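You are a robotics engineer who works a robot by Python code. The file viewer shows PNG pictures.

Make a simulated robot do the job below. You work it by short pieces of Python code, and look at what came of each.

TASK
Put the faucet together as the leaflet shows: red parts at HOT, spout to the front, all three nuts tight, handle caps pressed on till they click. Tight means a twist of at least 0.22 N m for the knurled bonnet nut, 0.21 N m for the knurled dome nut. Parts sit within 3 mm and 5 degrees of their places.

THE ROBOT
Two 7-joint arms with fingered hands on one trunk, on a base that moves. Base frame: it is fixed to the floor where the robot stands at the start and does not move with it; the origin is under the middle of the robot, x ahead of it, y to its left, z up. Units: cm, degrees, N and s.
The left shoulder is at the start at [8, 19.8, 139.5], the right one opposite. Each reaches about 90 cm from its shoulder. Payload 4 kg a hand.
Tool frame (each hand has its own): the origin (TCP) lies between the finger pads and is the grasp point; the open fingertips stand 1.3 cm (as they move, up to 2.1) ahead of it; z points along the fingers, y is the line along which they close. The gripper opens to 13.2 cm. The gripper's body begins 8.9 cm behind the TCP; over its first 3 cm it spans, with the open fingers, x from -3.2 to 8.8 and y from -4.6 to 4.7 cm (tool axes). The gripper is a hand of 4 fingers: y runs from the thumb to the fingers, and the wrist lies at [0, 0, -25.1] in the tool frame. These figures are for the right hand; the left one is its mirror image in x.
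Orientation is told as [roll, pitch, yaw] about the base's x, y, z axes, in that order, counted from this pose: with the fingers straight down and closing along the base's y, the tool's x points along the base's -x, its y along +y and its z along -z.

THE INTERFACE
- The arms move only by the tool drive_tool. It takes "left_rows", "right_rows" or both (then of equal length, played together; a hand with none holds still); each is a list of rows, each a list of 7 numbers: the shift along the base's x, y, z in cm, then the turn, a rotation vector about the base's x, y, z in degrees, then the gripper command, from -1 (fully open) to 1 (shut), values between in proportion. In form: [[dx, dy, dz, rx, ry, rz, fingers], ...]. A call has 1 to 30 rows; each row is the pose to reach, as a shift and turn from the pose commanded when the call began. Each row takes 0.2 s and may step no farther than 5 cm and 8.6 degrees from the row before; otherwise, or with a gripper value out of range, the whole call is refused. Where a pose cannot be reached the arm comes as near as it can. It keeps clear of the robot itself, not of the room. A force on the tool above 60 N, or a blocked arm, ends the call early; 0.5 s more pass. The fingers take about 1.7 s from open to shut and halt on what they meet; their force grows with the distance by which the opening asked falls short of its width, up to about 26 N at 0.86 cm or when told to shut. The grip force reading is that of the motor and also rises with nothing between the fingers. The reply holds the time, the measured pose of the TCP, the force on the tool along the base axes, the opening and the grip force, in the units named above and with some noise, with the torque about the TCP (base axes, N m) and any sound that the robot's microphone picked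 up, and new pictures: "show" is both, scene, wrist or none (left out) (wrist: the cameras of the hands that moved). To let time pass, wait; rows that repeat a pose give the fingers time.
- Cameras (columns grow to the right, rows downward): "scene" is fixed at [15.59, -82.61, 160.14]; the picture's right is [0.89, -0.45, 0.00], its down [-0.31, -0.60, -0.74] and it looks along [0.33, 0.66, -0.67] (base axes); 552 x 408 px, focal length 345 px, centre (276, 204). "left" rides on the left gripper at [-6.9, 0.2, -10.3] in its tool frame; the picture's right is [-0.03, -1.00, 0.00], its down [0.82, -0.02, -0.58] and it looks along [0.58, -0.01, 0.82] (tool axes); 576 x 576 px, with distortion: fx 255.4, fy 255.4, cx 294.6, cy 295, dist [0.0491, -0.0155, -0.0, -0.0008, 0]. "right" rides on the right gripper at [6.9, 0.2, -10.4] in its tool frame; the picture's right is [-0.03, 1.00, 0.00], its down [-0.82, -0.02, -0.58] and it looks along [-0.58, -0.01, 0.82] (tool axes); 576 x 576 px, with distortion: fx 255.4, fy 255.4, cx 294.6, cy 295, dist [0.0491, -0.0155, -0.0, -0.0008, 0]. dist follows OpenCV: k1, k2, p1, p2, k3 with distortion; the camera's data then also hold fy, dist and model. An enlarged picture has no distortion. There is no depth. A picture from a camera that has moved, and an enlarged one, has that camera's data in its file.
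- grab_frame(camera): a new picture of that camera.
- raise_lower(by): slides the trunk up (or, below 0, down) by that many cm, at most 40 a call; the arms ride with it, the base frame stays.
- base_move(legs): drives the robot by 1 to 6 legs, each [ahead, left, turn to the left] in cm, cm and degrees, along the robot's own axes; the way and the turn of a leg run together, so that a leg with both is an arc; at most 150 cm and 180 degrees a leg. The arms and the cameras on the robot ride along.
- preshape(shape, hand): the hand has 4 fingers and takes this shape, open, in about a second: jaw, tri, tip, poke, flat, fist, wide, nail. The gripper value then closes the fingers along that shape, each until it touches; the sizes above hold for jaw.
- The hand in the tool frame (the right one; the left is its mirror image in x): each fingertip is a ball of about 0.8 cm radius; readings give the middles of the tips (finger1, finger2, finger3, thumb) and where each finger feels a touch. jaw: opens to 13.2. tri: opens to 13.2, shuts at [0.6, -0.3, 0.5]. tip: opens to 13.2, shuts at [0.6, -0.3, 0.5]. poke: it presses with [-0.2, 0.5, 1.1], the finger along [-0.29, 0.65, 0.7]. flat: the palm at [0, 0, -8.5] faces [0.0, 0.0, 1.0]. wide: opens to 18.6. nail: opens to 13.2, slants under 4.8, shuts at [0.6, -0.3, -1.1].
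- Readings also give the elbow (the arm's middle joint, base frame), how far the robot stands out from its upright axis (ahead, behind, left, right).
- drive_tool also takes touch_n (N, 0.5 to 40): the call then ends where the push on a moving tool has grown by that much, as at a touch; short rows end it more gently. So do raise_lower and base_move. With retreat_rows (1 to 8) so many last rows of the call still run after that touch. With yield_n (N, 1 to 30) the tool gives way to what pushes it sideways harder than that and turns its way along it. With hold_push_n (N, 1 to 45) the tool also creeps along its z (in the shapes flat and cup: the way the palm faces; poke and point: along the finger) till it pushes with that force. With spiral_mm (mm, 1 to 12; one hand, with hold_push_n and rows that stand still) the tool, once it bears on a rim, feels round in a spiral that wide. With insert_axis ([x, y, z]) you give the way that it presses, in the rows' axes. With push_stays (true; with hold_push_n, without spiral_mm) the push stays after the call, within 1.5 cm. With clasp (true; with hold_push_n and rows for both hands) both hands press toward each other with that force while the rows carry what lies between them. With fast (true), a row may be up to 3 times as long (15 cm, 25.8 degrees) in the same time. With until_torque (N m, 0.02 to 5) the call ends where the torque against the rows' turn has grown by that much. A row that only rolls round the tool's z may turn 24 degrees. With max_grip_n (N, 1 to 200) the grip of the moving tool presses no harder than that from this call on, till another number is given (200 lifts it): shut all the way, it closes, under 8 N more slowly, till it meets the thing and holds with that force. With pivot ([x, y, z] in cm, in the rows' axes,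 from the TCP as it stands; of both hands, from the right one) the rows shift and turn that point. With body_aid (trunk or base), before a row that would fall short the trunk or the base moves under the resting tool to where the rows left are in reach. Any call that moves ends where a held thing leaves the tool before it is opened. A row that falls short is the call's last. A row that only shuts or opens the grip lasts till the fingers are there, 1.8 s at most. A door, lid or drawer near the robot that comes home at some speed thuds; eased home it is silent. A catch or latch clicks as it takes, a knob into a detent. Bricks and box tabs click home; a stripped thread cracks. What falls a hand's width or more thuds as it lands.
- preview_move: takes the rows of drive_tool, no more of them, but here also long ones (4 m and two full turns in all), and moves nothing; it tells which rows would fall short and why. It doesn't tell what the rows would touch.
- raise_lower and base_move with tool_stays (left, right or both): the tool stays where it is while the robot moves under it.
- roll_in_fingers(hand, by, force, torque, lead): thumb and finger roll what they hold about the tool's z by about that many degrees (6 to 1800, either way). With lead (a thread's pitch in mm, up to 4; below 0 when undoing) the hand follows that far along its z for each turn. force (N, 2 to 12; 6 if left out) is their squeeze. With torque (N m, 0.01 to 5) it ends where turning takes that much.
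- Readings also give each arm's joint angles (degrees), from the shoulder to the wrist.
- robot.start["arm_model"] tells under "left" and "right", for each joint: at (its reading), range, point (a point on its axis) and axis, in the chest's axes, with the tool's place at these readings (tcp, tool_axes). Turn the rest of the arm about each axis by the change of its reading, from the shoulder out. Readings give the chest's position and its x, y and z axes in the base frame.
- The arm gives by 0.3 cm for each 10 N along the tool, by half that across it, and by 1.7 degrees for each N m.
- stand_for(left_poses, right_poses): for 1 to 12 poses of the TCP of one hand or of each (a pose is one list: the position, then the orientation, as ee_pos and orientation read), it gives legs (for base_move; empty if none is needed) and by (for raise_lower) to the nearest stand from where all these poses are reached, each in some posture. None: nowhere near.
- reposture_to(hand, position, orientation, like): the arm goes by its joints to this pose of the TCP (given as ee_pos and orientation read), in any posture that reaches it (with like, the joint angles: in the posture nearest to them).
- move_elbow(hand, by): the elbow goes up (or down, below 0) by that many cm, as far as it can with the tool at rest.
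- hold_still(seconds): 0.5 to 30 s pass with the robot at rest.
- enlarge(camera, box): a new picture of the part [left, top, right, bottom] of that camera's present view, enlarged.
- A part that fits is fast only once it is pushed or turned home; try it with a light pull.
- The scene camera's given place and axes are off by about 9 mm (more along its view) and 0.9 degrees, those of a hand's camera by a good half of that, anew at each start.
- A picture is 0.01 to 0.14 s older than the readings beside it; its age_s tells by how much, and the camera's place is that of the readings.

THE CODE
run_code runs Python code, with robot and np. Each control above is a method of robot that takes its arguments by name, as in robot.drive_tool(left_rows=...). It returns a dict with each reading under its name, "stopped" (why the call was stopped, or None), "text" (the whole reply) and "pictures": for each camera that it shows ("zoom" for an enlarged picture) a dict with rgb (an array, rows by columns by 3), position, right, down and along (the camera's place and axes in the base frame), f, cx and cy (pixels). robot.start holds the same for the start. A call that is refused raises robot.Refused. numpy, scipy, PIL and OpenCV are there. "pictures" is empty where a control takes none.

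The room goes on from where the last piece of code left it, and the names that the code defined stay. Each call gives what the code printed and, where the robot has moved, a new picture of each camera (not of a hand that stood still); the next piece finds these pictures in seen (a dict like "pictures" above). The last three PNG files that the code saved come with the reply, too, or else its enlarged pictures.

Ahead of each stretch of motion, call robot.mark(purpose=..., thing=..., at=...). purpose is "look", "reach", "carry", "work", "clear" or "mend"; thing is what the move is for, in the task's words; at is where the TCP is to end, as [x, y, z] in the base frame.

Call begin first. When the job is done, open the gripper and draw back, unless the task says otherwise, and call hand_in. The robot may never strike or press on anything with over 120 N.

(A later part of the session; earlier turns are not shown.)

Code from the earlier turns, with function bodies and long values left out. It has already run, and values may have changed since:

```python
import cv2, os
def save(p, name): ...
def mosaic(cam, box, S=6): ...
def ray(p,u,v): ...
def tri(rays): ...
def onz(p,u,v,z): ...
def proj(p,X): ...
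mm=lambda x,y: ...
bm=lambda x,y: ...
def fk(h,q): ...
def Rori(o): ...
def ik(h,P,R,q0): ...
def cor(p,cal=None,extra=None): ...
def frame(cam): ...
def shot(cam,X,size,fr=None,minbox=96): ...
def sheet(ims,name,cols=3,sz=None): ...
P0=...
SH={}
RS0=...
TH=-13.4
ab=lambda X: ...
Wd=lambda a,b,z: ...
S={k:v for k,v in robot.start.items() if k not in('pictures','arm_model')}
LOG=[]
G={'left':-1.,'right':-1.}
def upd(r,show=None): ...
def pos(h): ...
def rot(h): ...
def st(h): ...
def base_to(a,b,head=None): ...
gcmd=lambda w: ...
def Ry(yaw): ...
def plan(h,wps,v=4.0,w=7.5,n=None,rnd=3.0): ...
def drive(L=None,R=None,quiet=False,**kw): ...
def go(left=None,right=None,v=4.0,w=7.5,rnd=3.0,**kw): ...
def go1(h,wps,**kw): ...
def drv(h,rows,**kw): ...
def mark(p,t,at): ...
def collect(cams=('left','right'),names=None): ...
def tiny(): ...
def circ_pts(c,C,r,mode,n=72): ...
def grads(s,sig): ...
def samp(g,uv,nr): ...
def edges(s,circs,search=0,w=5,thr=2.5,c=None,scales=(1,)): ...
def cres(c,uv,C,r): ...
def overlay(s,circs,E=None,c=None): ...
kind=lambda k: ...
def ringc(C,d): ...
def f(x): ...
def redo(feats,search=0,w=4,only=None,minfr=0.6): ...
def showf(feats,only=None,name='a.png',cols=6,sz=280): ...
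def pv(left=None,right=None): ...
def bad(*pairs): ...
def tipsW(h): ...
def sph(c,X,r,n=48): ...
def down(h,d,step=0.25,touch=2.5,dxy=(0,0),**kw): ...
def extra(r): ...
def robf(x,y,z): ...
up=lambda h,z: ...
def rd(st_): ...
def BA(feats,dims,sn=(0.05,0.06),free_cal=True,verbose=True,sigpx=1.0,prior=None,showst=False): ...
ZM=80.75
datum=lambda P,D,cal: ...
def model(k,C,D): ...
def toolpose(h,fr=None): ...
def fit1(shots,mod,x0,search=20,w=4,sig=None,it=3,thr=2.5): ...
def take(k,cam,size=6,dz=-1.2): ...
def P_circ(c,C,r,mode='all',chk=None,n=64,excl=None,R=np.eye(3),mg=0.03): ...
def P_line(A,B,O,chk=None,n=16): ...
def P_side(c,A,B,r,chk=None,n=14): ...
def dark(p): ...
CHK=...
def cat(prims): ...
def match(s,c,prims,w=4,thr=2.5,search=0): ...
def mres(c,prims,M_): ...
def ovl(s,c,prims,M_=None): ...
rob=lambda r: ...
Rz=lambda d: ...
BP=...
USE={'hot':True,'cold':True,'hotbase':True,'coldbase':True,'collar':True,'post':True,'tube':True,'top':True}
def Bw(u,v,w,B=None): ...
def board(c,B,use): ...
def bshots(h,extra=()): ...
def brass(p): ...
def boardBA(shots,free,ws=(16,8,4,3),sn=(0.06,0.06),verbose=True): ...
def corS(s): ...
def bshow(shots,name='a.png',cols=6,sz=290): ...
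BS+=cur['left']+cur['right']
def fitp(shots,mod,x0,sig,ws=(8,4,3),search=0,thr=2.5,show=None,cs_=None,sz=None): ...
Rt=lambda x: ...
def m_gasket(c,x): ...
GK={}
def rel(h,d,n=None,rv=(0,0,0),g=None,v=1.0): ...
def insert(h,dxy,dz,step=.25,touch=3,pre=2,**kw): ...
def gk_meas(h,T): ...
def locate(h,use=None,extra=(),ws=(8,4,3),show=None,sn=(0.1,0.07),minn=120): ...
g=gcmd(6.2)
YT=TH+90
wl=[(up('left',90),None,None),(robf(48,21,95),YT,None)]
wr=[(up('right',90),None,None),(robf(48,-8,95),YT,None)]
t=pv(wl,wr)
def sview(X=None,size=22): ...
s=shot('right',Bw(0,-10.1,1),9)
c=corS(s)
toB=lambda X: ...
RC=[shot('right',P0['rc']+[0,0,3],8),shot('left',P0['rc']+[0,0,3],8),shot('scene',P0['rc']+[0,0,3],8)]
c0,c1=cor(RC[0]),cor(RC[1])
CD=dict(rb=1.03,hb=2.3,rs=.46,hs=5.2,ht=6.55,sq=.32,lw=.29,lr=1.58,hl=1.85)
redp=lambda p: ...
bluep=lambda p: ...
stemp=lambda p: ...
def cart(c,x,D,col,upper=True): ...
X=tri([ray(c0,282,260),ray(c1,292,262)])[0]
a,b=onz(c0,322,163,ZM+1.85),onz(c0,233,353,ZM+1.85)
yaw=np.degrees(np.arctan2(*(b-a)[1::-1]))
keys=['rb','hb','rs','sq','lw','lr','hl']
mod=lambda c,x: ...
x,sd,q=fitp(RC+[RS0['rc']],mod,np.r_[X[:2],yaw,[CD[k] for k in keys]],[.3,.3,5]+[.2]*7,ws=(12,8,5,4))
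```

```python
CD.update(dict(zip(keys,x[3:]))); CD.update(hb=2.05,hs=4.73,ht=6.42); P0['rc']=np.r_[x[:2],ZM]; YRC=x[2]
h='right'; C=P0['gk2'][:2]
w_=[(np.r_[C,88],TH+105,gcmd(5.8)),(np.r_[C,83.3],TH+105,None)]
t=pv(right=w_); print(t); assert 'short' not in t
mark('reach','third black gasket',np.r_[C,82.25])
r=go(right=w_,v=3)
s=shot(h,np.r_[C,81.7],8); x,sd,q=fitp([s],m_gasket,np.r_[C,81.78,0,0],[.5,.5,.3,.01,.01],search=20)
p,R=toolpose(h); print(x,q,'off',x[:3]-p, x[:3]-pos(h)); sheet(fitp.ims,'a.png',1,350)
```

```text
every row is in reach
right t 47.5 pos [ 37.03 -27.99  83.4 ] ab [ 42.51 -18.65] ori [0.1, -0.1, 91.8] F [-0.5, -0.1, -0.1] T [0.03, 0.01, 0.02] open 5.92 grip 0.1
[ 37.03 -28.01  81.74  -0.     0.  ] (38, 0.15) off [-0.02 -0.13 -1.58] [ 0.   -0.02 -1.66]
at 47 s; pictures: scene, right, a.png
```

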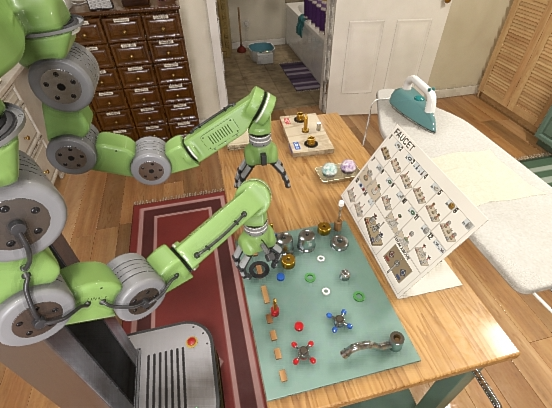

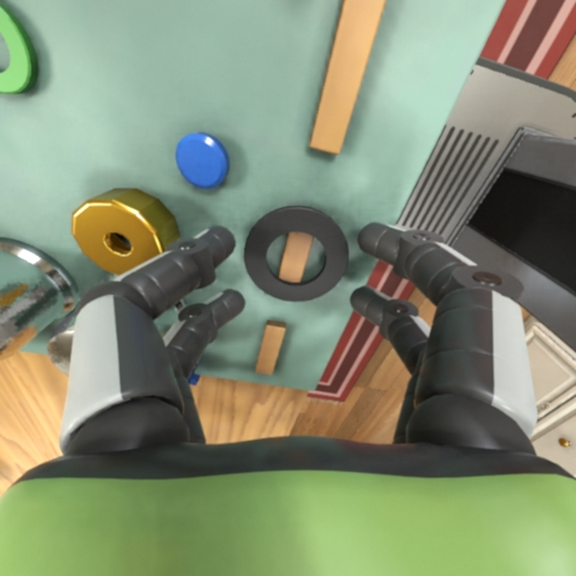

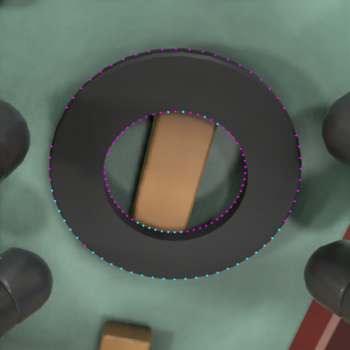

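```python
r=down('right',1.17,step=.3,dxy=(0,-.06))
g=gcmd(3.4); r=drive(R=[[0,0,0.05 if r['stopped'] else 0,0,0,0,g]]*2,max_grip_n=8)
assert 4<S['right_opening']<4.8
yl=YRC+90; pl=np.r_[P0['rc'][:2],90.5]-Ry(yl)@[-.6,-.3,0]
mark('carry','third black gasket',Wd(50,-56,95))
r=go(right=[(up('right',90),None,None),(Wd(48,-30,94),TH+80,None)],quiet=True)
wl=[(Wd(47,-18,95),110,gcmd(7)),(pl,yl,gcmd(3.0))]; wr=[(Wd(50,-57,95),TH+10,None)]
t=pv(wl,wr); print(t); assert 'short' not in t
mark('reach','red cartridge',pl)
r=go(wl,wr); print(S['left_fingertips'],S['left_joint angles'],S['right_joint angles'])
```

```text
right t 48.8 pos [ 37.12 -28.24  82.17] ab [ 42.65 -18.87] ori [0.1, -0.1, 91.8] F [-0.9, 0.0, 0.3] T [0.0, 0.01, -0.04] open 5.92 grip 0.0
  > right_touch: [-, [-1.6, 3.93, 1.37], -, -]
right t 49.8 pos [ 37.13 -28.24  82.15] ab [ 42.66 -18.87] ori [0.1, -0.1, 91.8] F [-0.8, 0.1, 0.0] T [0.02, 0.02, -0.03] open 4.25 grip 7.9
  > right_touch: [[1.57, 2.4, 0.4], [-1.64, 2.4, 0.48], [-1.56, -2.31, 0.51], [1.65, -2.31, 0.51]]
  > right_touch: [[1.56, 2.35, 0.49], [-1.55, 2.41, 0.46], [-1.61, -2.38, 0.47], [1.61, -2.38, 0.51]]
every row is in reach
left t 55.3 pos [ 35.15 -42.4   90.62] ab [ 44.02 -33.1 ] ori [-0.1, 0.0, 141.6] F [0.1, -1.4, 0.6] T [0.01, 0.02, -0.02] open 2.94 grip 0.0
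right t 55.3 pos [ 35.6 -67.   94.8] ab [ 50.16 -56.93] ori [0.2, 0.1, -3.3] F [0.0, -0.6, 0.2] T [-0.02, -0.02, 0.02] open 4.19 grip 7.8
  > right_touch: [[1.61, 2.35, 0.46], [-1.57, 2.41, 0.55], [-1.61, -2.25, 0.47], [1.61, -2.31, 0.56]]
[[-1.81, 2.23, 0.48], [1.85, 2.28, 0.53], [1.8, -2.31, 0.47], [-1.81, -2.34, 0.52]] [-44.0, 22.8, 15.6, 76.5, 115.5, 153.0, 44.5] [24.1, -2.5, 64.8, 51.2, 118.5, 149.8, -5.5]
at 55 s; pictures: scene, right, left
```

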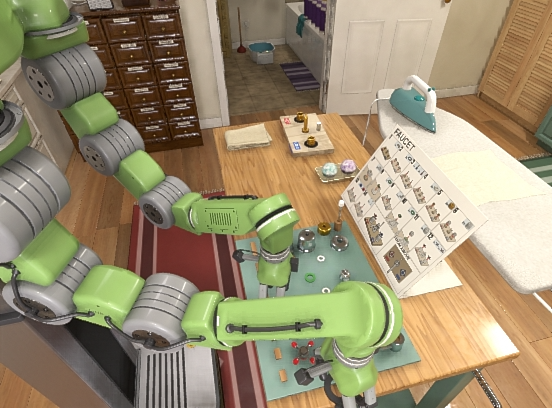

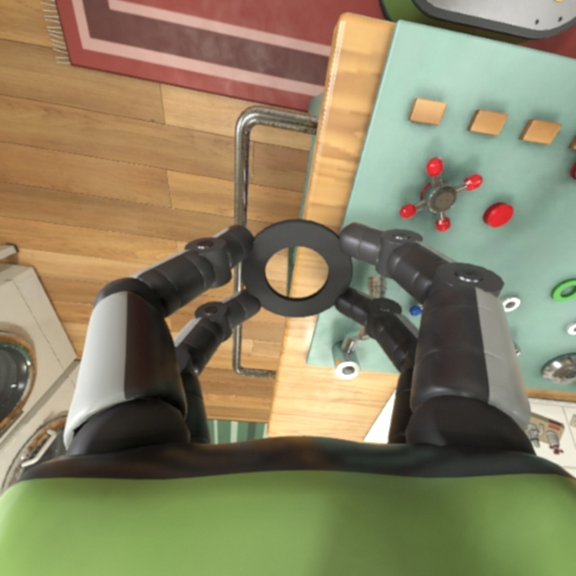

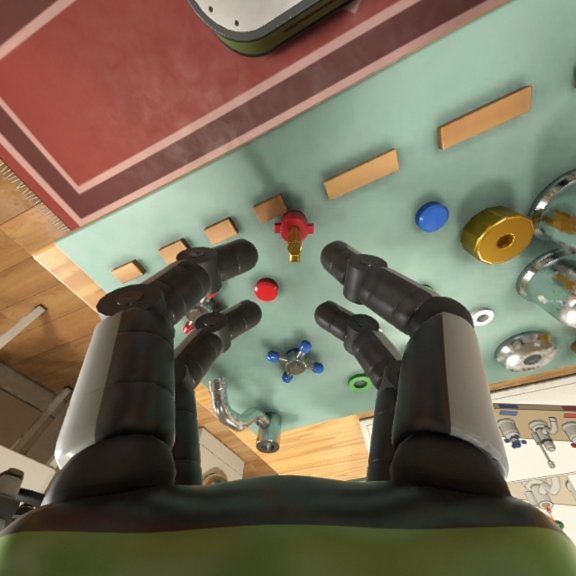

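```python
print(S['left_shape'])
r=drive(L=rel('left',[0,0,-1.3],4,g=gcmd(1.7))); print(S['left_fingertips'])
tiny()
```

```text
tri
left t 56.7 pos [ 35.27 -42.47  89.34] ab [ 44.15 -33.14] ori [-0.1, 0.0, 141.6] F [-0.5, -0.7, -0.4] T [-0.03, -0.01, -0.03] open 1.89 grip 0.1
  > right_touch: [[1.54, 2.24, 0.44], [-1.57, 2.33, 0.58], [-1.52, -2.23, 0.47], [1.59, -2.24, 0.52]]
[[-1.81, 1.39, 0.45], [1.81, 1.39, 0.43], [1.87, -1.52, 0.4], [-1.79, -1.53, 0.44]]
at 57 s; pictures: scene, left, t.png
```

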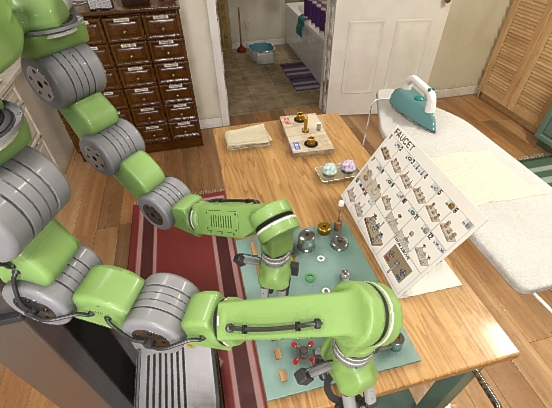

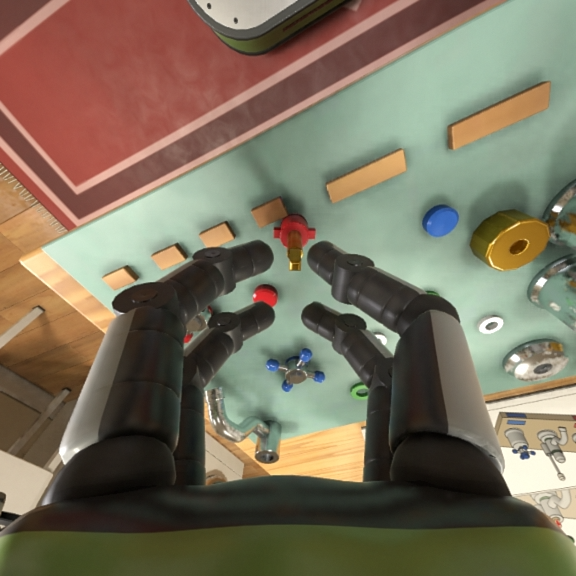

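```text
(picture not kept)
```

```python
BIAS={'left':np.array([.15,.05,.05]),'right':np.array([-.08,.05,.05])}
PX={'left':-1.8,'right':1.8}
def tcpv(h):
    p,R=toolpose(h); return p+R@BIAS[h],R
def pinch(h,z=0.47):
    p,R=tcpv(h); return p+R@np.array([PX[h],0,z])
h='left'; s=shot(h,P0['rc']+[0,0,3.2],6)
mod=lambda c,x: cart(c,np.r_[x[:3],0,0,x[3]],CD,'R')
x,sd,q=fitp([s],mod,np.r_[P0['rc'],YRC],[.3,.3,.06,3],ws=(12,6,4),search=24,show='a.png'); print(x,sd,q)
d=np.r_[x[:2],x[2]+5.5]-pinch(h); print(d, tcpv(h)[0]-pos(h))
```

```text
[ 35.07 -41.87  80.78  51.69] [0.02 0.01 0.05 0.31] (62, 1.0)
[ 1.13 -0.4  -2.54] [ 0.08 -0.12 -0.05]
at 57 s; pictures: a.png
```

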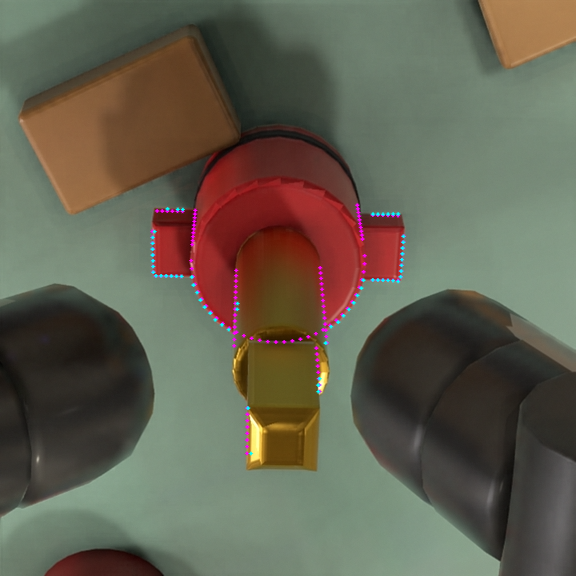

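```python
P=pos(h)
r=go(left=[(P+[d[0],d[1],-.7],None,None),(P+d,None,None)],v=.9,rnd=.5,quiet=True)
s=shot(h,P0['rc']+[0,0,3.2],7); x,sd,q=fitp([s],mod,x,[.3,.3,.06,3],ws=(12,6,4),search=24); ims=fitp.ims; d=np.r_[x[:2],x[2]+5.5]-pinch(h); print(x,q,d)
assert np.linalg.norm(d[:2])<.3
r=drive(L=[[d[0],d[1],0,0,0,0,G[h]],[d[0],d[1],0,0,0,0,1],[d[0],d[1],0,0,0,0,1]],max_grip_n=14); print(S['left_fingertips'])
s=shot(h,P0['rc']+[0,0,3.2],7); x6,sd,q=fitp([s],lambda c,x:cart(c,x,CD,'R'),np.r_[x[:3],0,0,x[3]],[.3,.3,.06,3,3,3],ws=(12,6,4),search=24); print(x6,sd,q)
sheet(ims+fitp.ims,'a.png')
```

```text
> right_touch: [[1.66, 2.41, 0.47], [-1.63, 2.44, 0.55], [-1.66, -2.32, 0.53], [1.51, -2.22, 0.48]]
[ 35.06 -41.81  80.8   51.56] (62, 0.73) [ 0.04 -0.08 -0.03]
left t 60.6 pos [ 36.55 -42.74  86.75] ab [ 45.46 -33.11] ori [-0.1, 0.0, 141.6] F [-0.7, 0.6, -0.7] T [0.01, 0.04, 0.03] open 0.14 grip 14.4
  > left_touch: [[-1.78, 0.47, 0.56], -, -, [-1.8, -0.34, 0.48]]
  > right_touch: [[1.74, 2.3, 0.5], [-1.61, 2.37, 0.47], [-1.57, -2.35, 0.5], [1.54, -2.29, 0.52]]
[[-1.79, 0.93, 0.5], [1.82, 0.45, 0.44], [1.8, -0.48, 0.38], [-1.78, -0.77, 0.5]]
[ 34.99 -41.81  80.8    1.16   0.57  52.01] [0.03 0.03 0.04 0.98 1.12 0.33] (56, 0.31)
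at 61 s; pictures: scene, left, a.png
```

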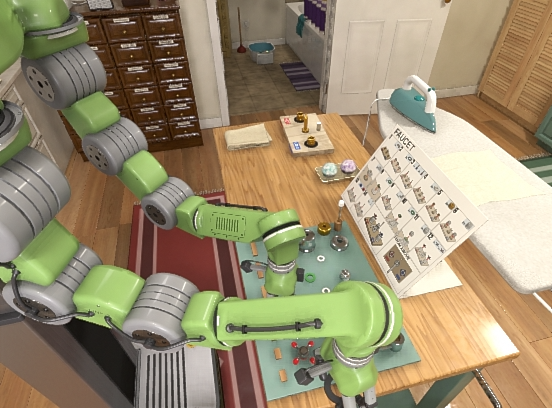

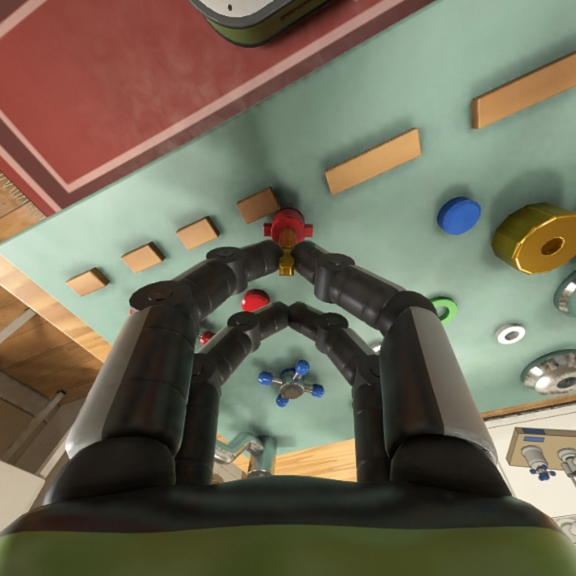

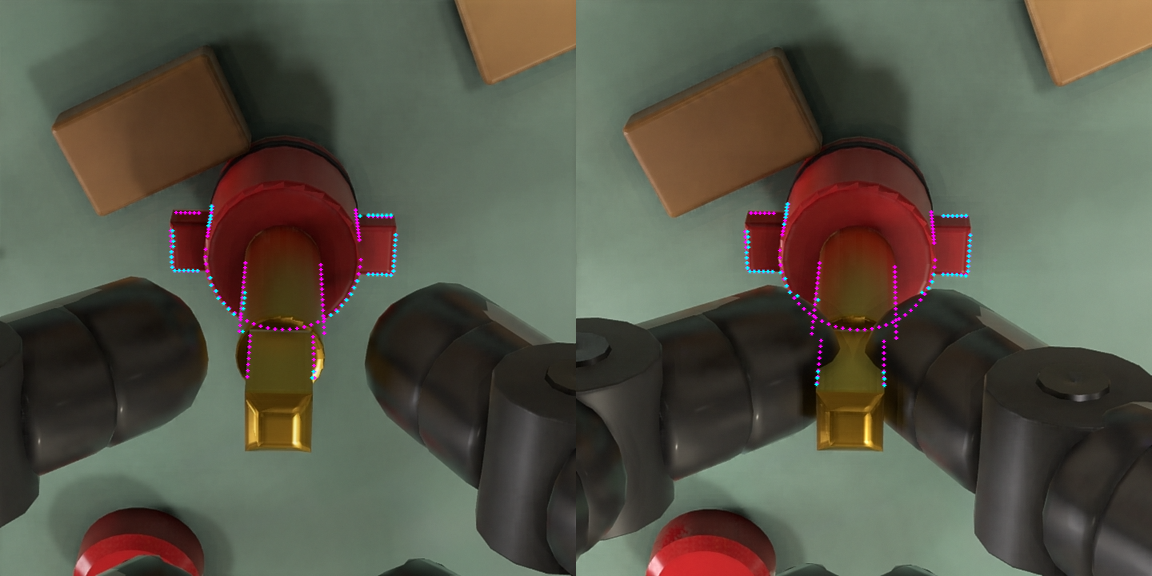

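```python
def go(left=None,right=None,v=4.0,w=7.5,rnd=3.0,delay=None,check=True,**kw):
    L=plan('left',left,v,w,rnd=rnd) if left else None; R=plan('right',right,v,w,rnd=rnd) if right else None
    if L is not None and R is not None:
        dl,dr=(delay or {}).get('left',0),(delay or {}).get('right',0)
        n=min(30,max(len(L)+dl,len(R)+dr)); L=plan('left',left,v,w,n-dl,rnd); R=plan('right',right,v,w,n-dr,rnd)
        L=np.r_[np.tile([0,0,0,0,0,0,G['left']],(dl,1)),L]; R=np.r_[np.tile([0,0,0,0,0,0,G['right']],(dr,1)),R]
    if check:
        a={}
        if L is not None: a['left_rows']=L.tolist()
        if R is not None: a['right_rows']=R.tolist()
        t=robot.preview_move(**a)['text']
        if 'short' in t: print(t); raise RuntimeError('preview falls short')
    return drive(L,R,**kw)
def extra(r):
    known=('t:','left_','right_','trunk','robot x','stands','chest','left joints','right joints','stops so','stopped in')
    for l in r['text'].split('\n'):
        if not l.startswith(known): print('  >',l)
def touch(h): print(h,'touch',S.get(h+'_touch') if (h+'_touch') in LOG[-1] else None)
PSI=BP['psi']
mark('carry','red cartridge and third gasket',Bw(0,0,12))
r=go([(up('left',94),None,None),(robf(50,14,96),PSI+90,None)],[(robf(50,-12,96),PSI,None)],v=3.5,delay={'right':4})
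r=base_to(13.3,51); st('left'); st('right'); touch('left'); touch('right')
s=shot('left',pinch('left')-[0,0,2.5],7); x6,sd,q=fitp([s],lambda c,x:cart(c,x,CD,'R'),np.r_[pinch('left')-[0,0,5.5],0,0,PSI],[.3,.3,.06,3,3,3],ws=(12,6,4),search=24,show='a.png'); print(x6,sd,q)
```

```text
left t 64.6 pos [ 48.05 -16.19  96.14] ab [50.49 -4.61] ori [0.1, -0.1, 72.8] F [-0.1, -0.2, -0.7] T [0.02, 0.02, 0.0] open 0.11 grip 13.7
right t 64.6 pos [ 41.94 -41.38  96.03] ab [ 50.39 -30.53] ori [-0.2, -0.2, -17.2] F [0.8, 0.2, -0.2] T [0.02, 0.01, 0.01] open 4.16 grip 8.2
STOPPED: stopped in leg 1: the robot was blocked (the scanner: something stands in the base's way); the commanded pose is now the measured one
base [13.36 50.37] -14.1 chest [24.87, 45.77, 132.65]
left t 73.0 pos [76.36 47.16 96.1 ] ab [63.35 63.57] ori [0.1, -0.2, 71.8] F [0.2, -0.2, 0.6] T [0.0, -0.02, 0.0] open 0.06 grip 13.7
right t 73.0 pos [70.03 22.05 96.02] ab [63.01 37.68] ori [-0.1, -0.2, -18.1] F [0.2, 0.7, -0.2] T [-0.05, -0.02, 0.0] open 4.16 grip 8.4
left touch [[-1.83, 0.42, 0.44], None, None, [-1.79, -0.33, 0.5]]
right touch [[1.62, 2.33, 0.51], [-1.63, 2.41, 0.47], [-1.6, -2.36, 0.46], [1.58, -2.29, 0.49]]
[ 76.98  49.01  90.11   1.91  -0.68 -18.11] [0.02 0.04 0.04 1.41 0.52 0.29] (55, 0.42)
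at 73 s; pictures: scene, right, left, a.png
```

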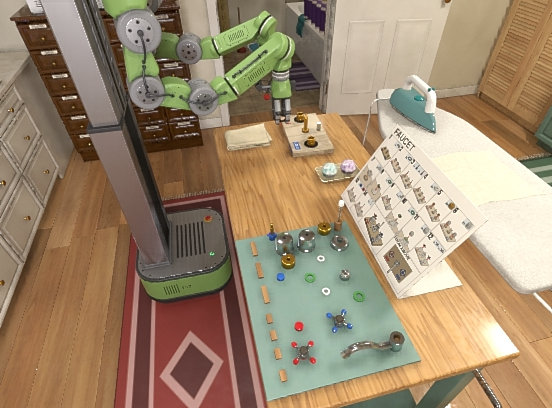

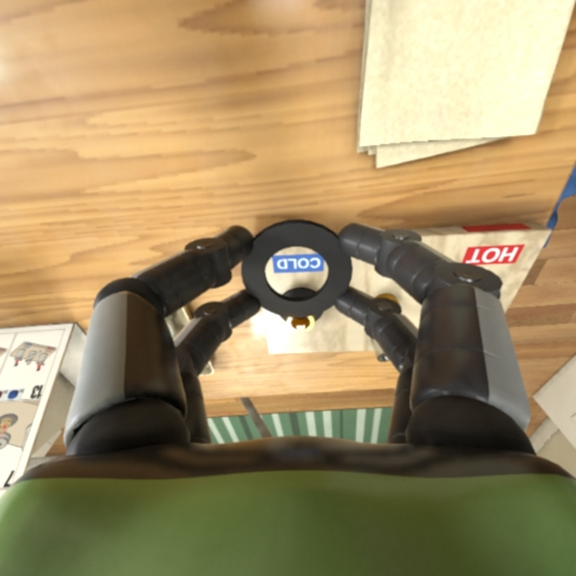

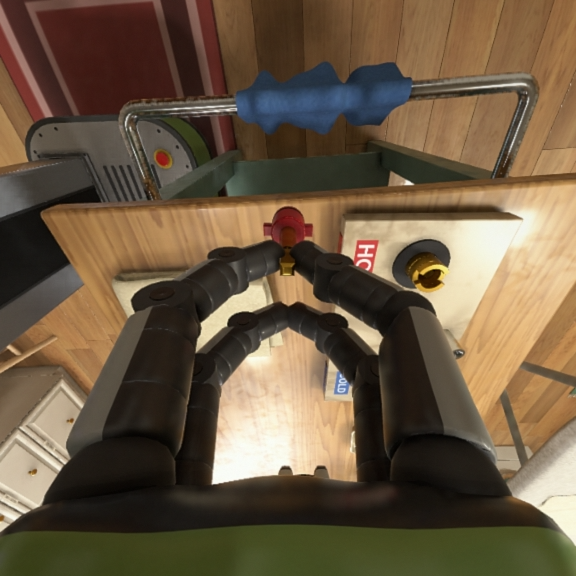

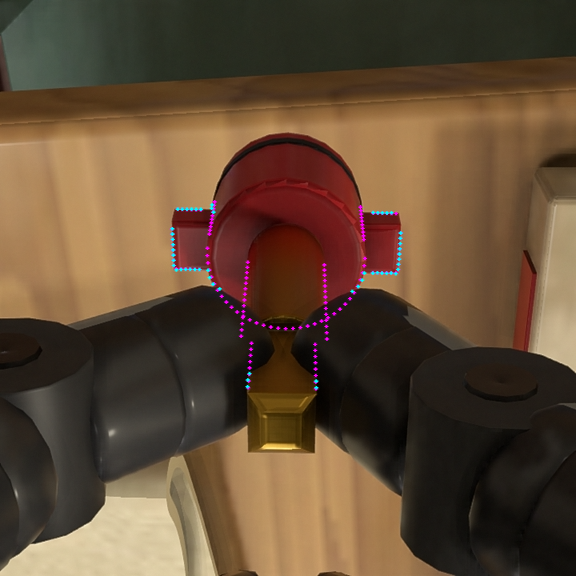

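```python
h='right'; T=Bw(0,0,0); C=T[:2]+[.1,-.1]
mark('carry','third black gasket on the centre post',np.r_[C,83.9])
r=go(right=[(np.r_[C,95.5],PSI,None),(np.r_[C,92.3],PSI,None)],v=3,rnd=1.5); print(S['right_joint angles'])
def gk_meas(h,T,use=None,minn=100):
    locate(h,use,minn=minn); s=shot(h,pos(h)-[0,0,.5],7.5)
    x,sd,q=fitp([s],m_gasket,np.r_[tcpv(h)[0]+[0,0,-.4],0,0],[.5,.5,.3,2,2],search=20)
    GK[h]=x; print(h,x,q,'need',T[:2]-x[:2],'rel tcp',x[:3]-pos(h)); return T[:2]-x[:2]
need=gk_meas(h,T); bshow(locate.sh,'a.png')
```

```text
right t 75.2 pos [84.99 28.34 92.47] ab [76.11 47.26] ori [-0.1, 0.0, -17.1] F [0.2, 0.4, -0.2] T [0.0, -0.01, 0.01] open 4.16 grip 8.0
[-17.8, 38.7, 21.7, 41.9, 134.1, 128.1, 64.9]
locate right [-0.03 -0.27 -0.19 -0.   -0.07 -0.03] sd [0.02 0.02 0.01] good 193 of 211 0.29
right [84.95 28.39 92.    0.3   0.7 ] (99, 0.49) need [ 0.03 -0.15] rel tcp [-0.04  0.05 -0.47]
at 75 s; pictures: scene, right, a.png
```

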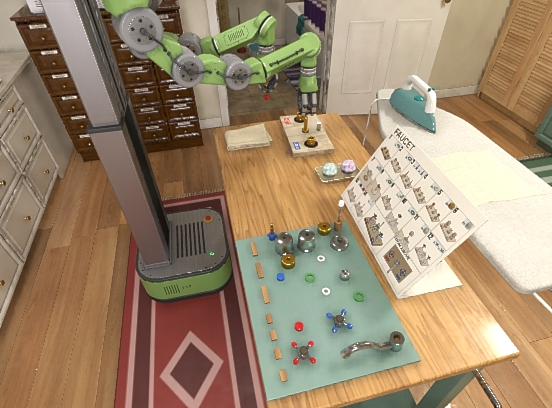

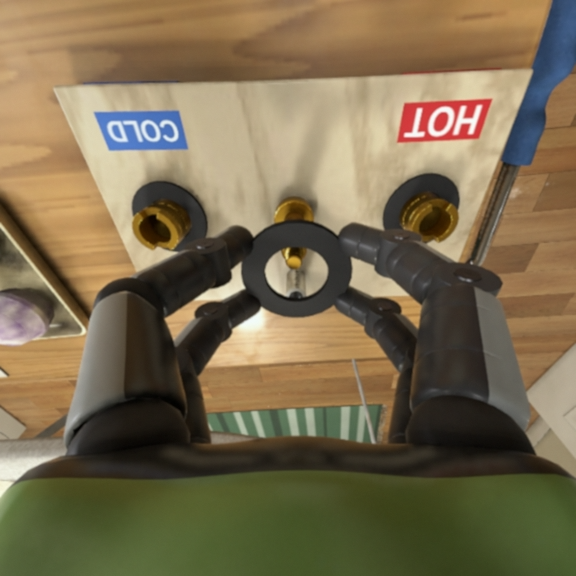

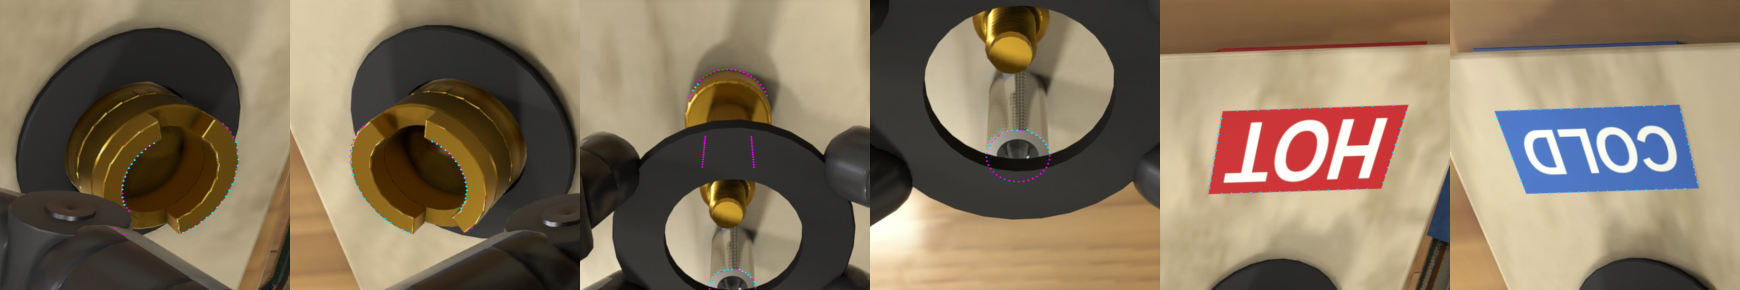

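```python
BS+=locate.sh
r=drive(R=rel(h,[need[0],need[1],84.3-GK[h][2]],7))
need=gk_meas(h,T); BS+=locate.sh; sheet(fitp.ims,'a.png',1,400)
if locate.ok and np.linalg.norm(need)<.3:
    r=insert(h,need,GK[h][2]-83.5); touch(h)
    need=gk_meas(h,T,{'collar':False})
```

```text
right t 77.1 pos [85.2  28.03 84.56] ab [76.38 47.01] ori [-0.1, -0.1, -17.1] F [-0.6, -0.2, -0.5] T [-0.02, 0.0, 0.0] open 4.15 grip 7.6
locate right [ 0.08 -0.05 -0.19 -0.01 -0.08  0.02] sd [0.01 0.01 0.01] good 143 of 157 0.3
right [85.16 28.16 84.28  0.57  0.67] (52, 0.43) need [-0.17  0.07] rel tcp [-0.04  0.13 -0.28]
right t 78.5 pos [84.92 28.06 83.87] ab [76.11 46.98] ori [-0.1, -0.1, -17.1] F [0.1, 0.4, 1.6] T [-0.02, 0.01, 0.02] open 4.15 grip 8.0
right touch [[1.62, 2.34, 0.5], [-1.58, 2.36, 0.53], [-1.6, -2.39, 0.65], [1.63, -2.32, 0.54]]
locate right [ 0.14 -0.11 -0.09 -0.   -0.07  0.01] sd [0.01 0.01 0.01] good 120 of 141 0.28
right [84.91 28.21 83.44  0.47  0.51] (34, 0.32) need [0.08 0.03] rel tcp [-0.01  0.15 -0.43]
at 79 s; pictures: scene, right, a.png
```

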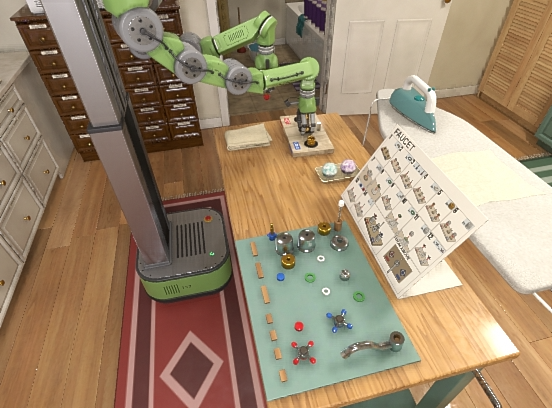

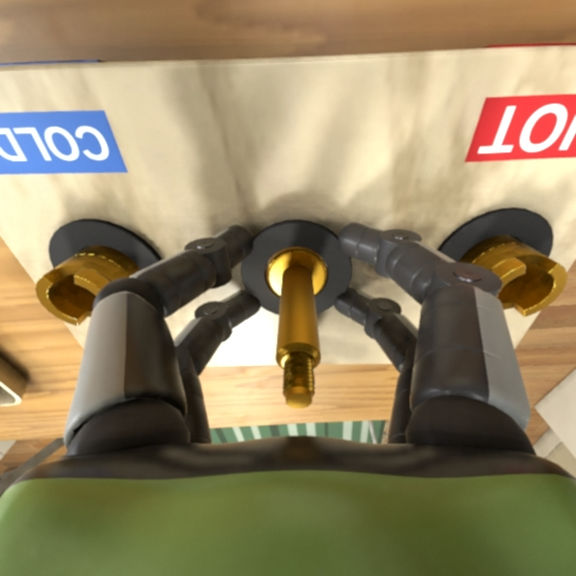

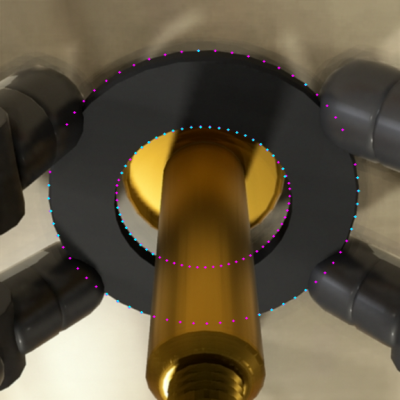

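```python
s=shot(h,Bw(0,0,1),6); c=corS(s)
sheet([s,ovl(s,c,[P_circ(c,Bw(0,0,1.1),1.58)]),shot('scene',Bw(0,0,2),8)],'a.png')
```

```text
at 79 s; pictures: a.png
```

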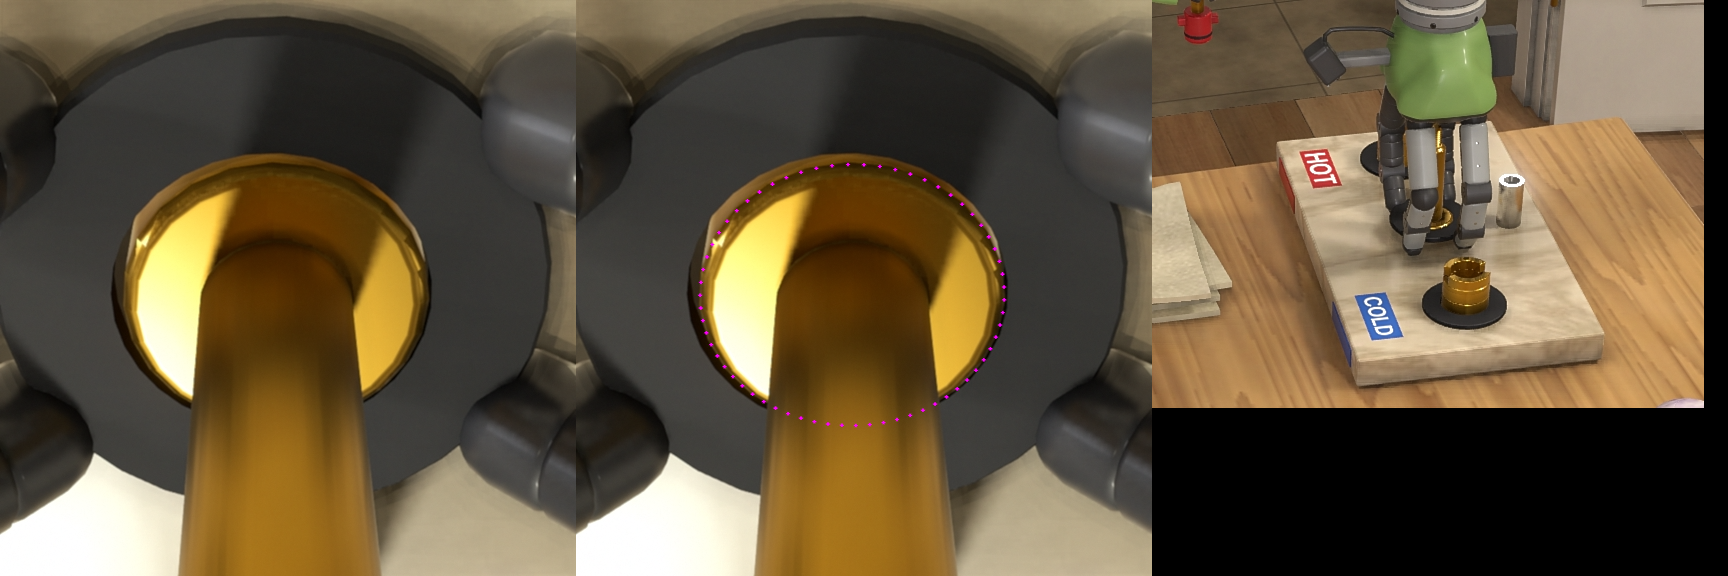

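```python
mark('clear','third black gasket',robf(48,-14,95))
r=drive(R=[[0,0,0.1,0,0,0,gcmd(5.8)]]*2,quiet=True)
r=go(right=[(up('right',95),None,None),(robf(48,-14,96),70,gcmd(2.2))],rnd=1.5)
HOT=Bw(0,BP['dv'],BP['hv']); COLD=Bw(0,-BP['dv'],BP['hv'])
h='left'; off=Ry(PSI+90)@[-1.8,0,0]; P=np.r_[HOT[:2]-off[:2],HOT[2]+6+1.3]
mark('carry','red cartridge into HOT',P-[0,0,3])
r=go(left=[(P+[0,0,1.5],PSI+90,None),(P,None,None)],v=3,rnd=1.0)
USE['collar']=False
locate(h)
def cart2(c,x,col):
    R=Rt(x[3:5])@Rz(x[5]); o=np.array(x[:3]); P=cart(c,x,CD,col)
    return P+[P_circ(c,o+R[:,2]*CD.get('zb',.12),CD['rb'],'near',col,R=R)]
s=shot(h,pinch(h)-[0,0,3.2],7); x6,sd,q=fitp([s],lambda c,x:cart2(c,x,'R'),np.r_[pinch(h)-[0,0,5.5],0,0,PSI],[.3,.3,.06,2,2,3],ws=(12,6,4),search=24); print(x6,sd,q,HOT)
sheet(fitp.ims+[sview()],'a.png')
```

```text
right t 83.3 pos [67.87 20.55 95.94] ab [61.26 35.72] ori [0.1, 0.1, 69.9] F [-0.4, 0.8, -0.1] T [-0.01, -0.01, -0.03] open 2.16 grip 0.0
left t 85.5 pos [87.49 36.28 92.5 ] ab [76.7  55.57] ori [0.0, 0.3, 72.8] F [0.1, 0.4, 0.1] T [-0.02, 0.01, 0.0] open 0.06 grip 14.0
locate left [ 0.   -0.11 -0.01  0.03 -0.16 -0.08] sd [0.02 0.02 0.01] good 231 of 242 0.32
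[ 87.89  38.05  86.58   0.06   0.34 -17.23] [0.01 0.02 0.04 0.71 0.37 0.33] (72, 0.68) [87.96 37.91 85.28]
at 86 s; pictures: scene, right, left, a.png
```

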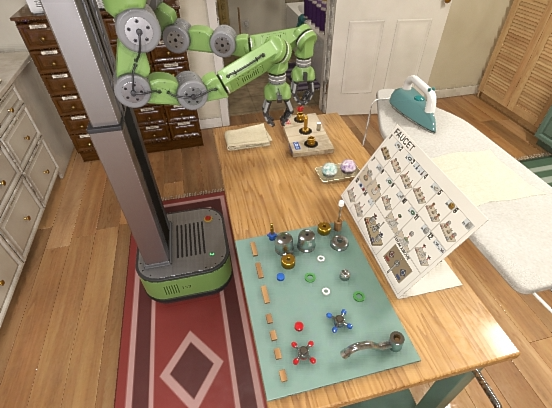

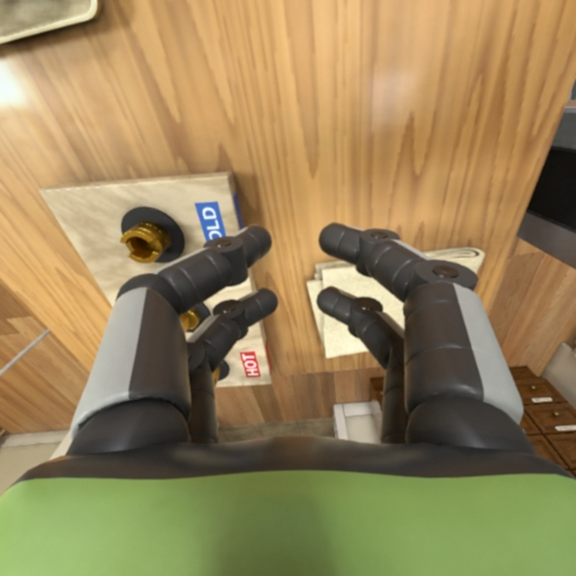

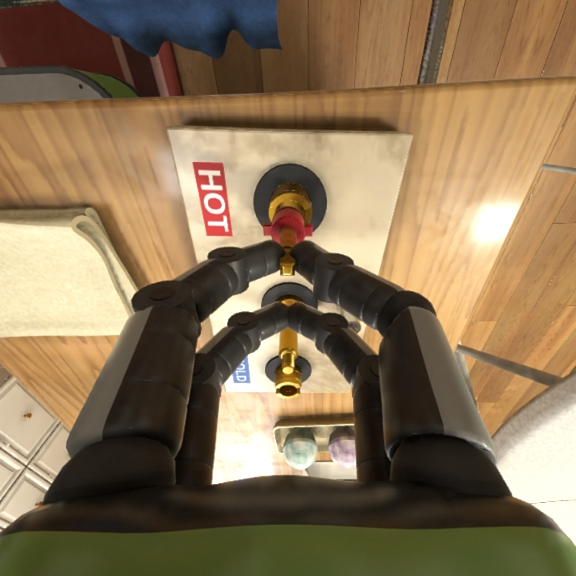

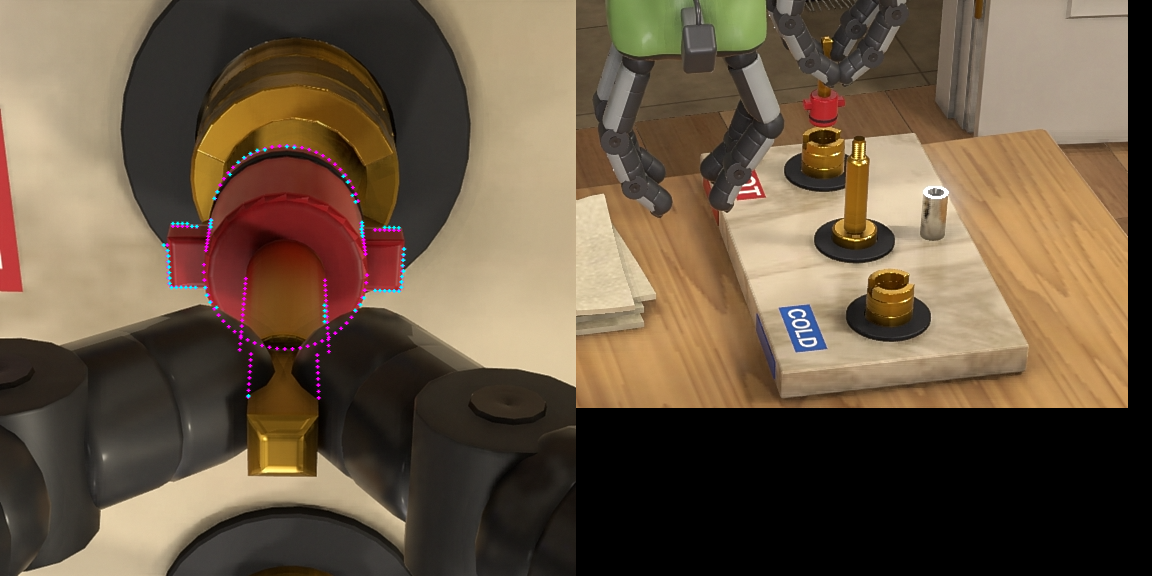

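```python
def cart_meas(h,col,T,z0=5.5,minn=100):
    locate(h,minn=minn); s=shot(h,pinch(h)-[0,0,3.2],7); c=corS(s); sh=c['position']-cor(s)['position']
    x,sd,q=fitp([s],lambda c,x:cart2(c,x,col),np.r_[pinch(h)+sh-[0,0,z0],0,0,PSI],[.3,.3,.05,1.5,1.5,3],ws=(12,6,4),search=24); print(x,q,'need',T[:2]-x[:2],'above rim',x[2]-T[2]); return x
d=np.r_[HOT[:2]-x6[:2],HOT[2]+.25-x6[2]]
r=drive(L=rel(h,d,4),quiet=True); x6=cart_meas(h,'R',HOT); ims=fitp.ims
assert locate.ok and np.linalg.norm(HOT[:2]-x6[:2])<.25
r=insert(h,HOT[:2]-x6[:2],2.7,touch=4); touch(h)
x6=cart_meas(h,'R',HOT); sheet(ims+fitp.ims+[shot('scene',HOT,8)],'a.png')
```

```text
locate left [-0.06 -0.03 -0.12  0.06 -0.13 -0.03] sd [0.01 0.02 0.01] good 242 of 250 0.27
[ 87.98  37.83  85.34   0.24   0.06 -17.11] (61, 0.59) need [-0.01  0.09] above rim 0.05589929569485719
STOPPED: stopped in row 12 (left hand): the force on the tool changed by as much as was asked; the commanded pose now lies on the row's line, as far along as the tool got
left t 89.6 pos [87.77 36.09 89.66] ab [77.02 55.45] ori [0.0, 0.2, 72.8] F [-0.3, 0.3, 1.0] T [0.01, 0.0, -0.03] open 0.1 grip 14.2
left touch [[-1.77, 0.48, 0.56], None, None, [-1.71, -0.34, 0.49]]
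locate left [-0.09 -0.14 -0.01 -0.   -0.1   0.03] sd [0.01 0.02 0.01] good 235 of 250 0.19
[ 88.    37.88  83.58   0.34   0.48 -17.21] (41, 0.18) need [-0.03  0.03] above rim -1.7008794539013081
at 90 s; pictures: scene, left, a.png
```

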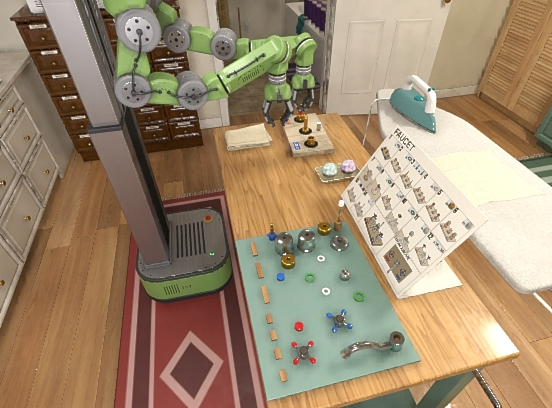

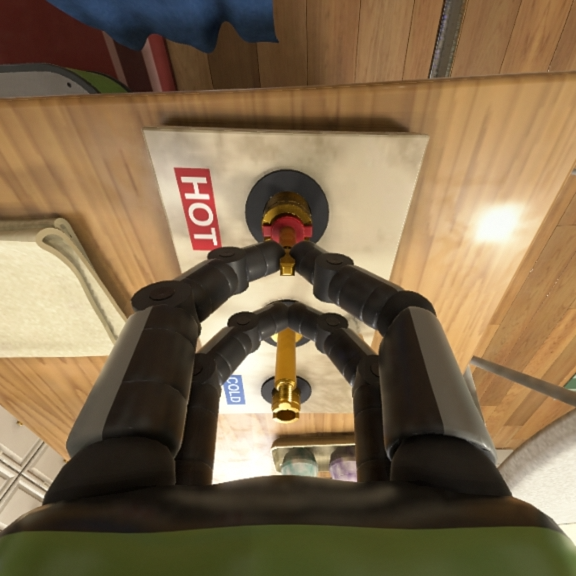

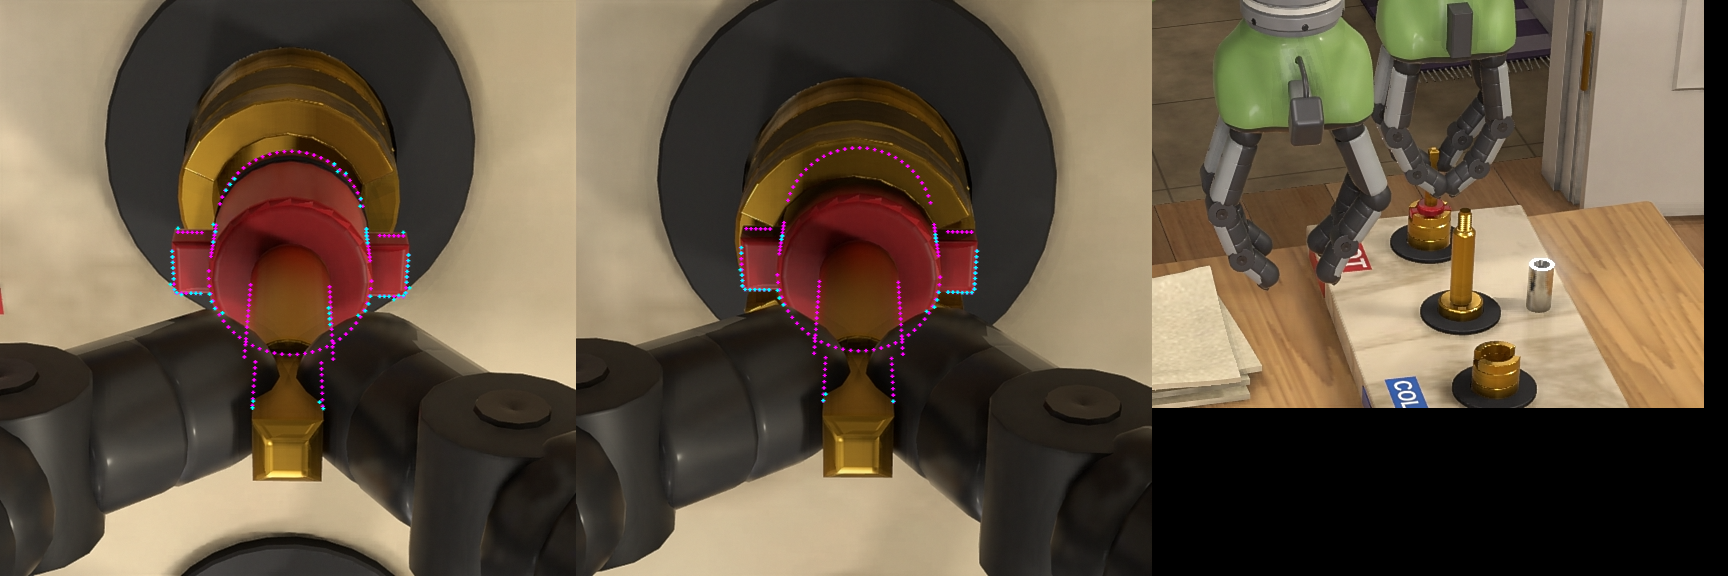

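```python
mark('work','red cartridge',pos(h))
r=drive(L=[[0,0,0,0,0,0,G[h]]]*7,hold_push_n=10); touch(h)
x6=cart_meas(h,'R',HOT); sheet(fitp.ims+[shot('scene',HOT,8)],'a.png')
```

```text
left t 91.2 pos [87.75 36.05 89.43] ab [77.01 55.4 ] ori [-0.4, 0.0, 72.8] F [-0.1, 0.7, 8.9] T [0.17, -0.05, 0.0] open 0.06 grip 14.0
left touch [[-1.8, 0.31, 0.58], None, None, [-1.78, -0.22, 0.52]]
locate left [-0.02 -0.13 -0.11 -0.03 -0.07  0.03] sd [0.01 0.02 0.01] good 229 of 241 0.18
[ 88.    37.84  83.51   0.18  -0.   -17.24] (42, 0.27) need [-0.04  0.07] above rim -1.7716696213777965
at 91 s; pictures: scene, a.png
```

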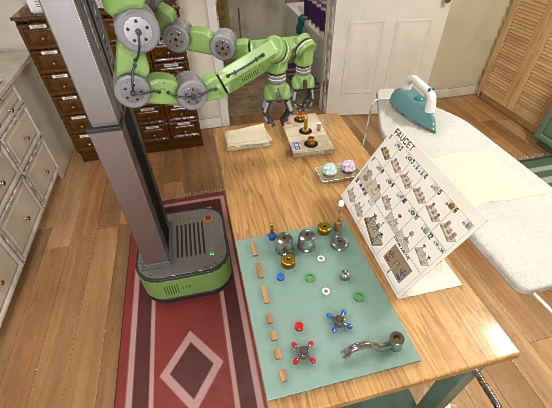

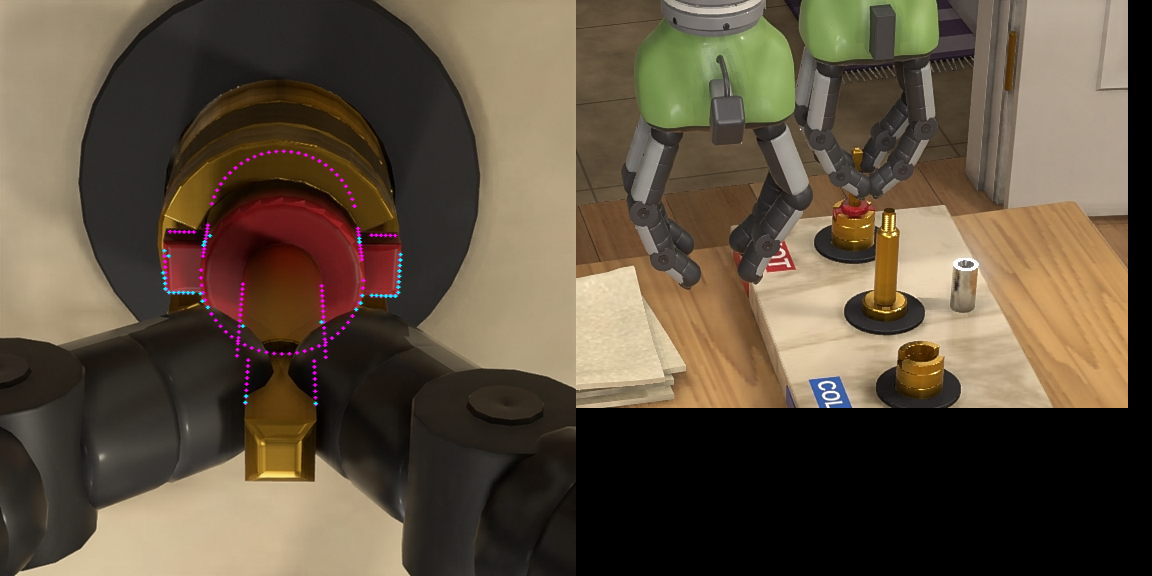

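```python
s=[b for b in BS if b['cam']=='right'][-11]; c=corS(s)
s2=SH['cold'][0]; c2=corS(s2)
ims=[]
for ss,cc in((s,c),(s2,c2)):
    im=cv2.resize(np.clip(255*(ss['rgb']/255.)**.6,0,255).astype(np.uint8),None,fx=1.4,fy=1.4)
    for dz,r_,col in((0,1.09,(255,0,255)),(.6,1.58,(0,255,255)),(1.75,1.09,(0,255,0)),(2.1,1.09,(255,0,0))):
        for u,v in proj(cc,P_circ(cc,COLD-[0,0,dz],r_,n=48)[0])*1.4: cv2.circle(im,(int(u),int(v)),2,col,-1)
    ims.append(im)
sheet(ims,'a.png')
```

```text
at 91 s; pictures: a.png
```

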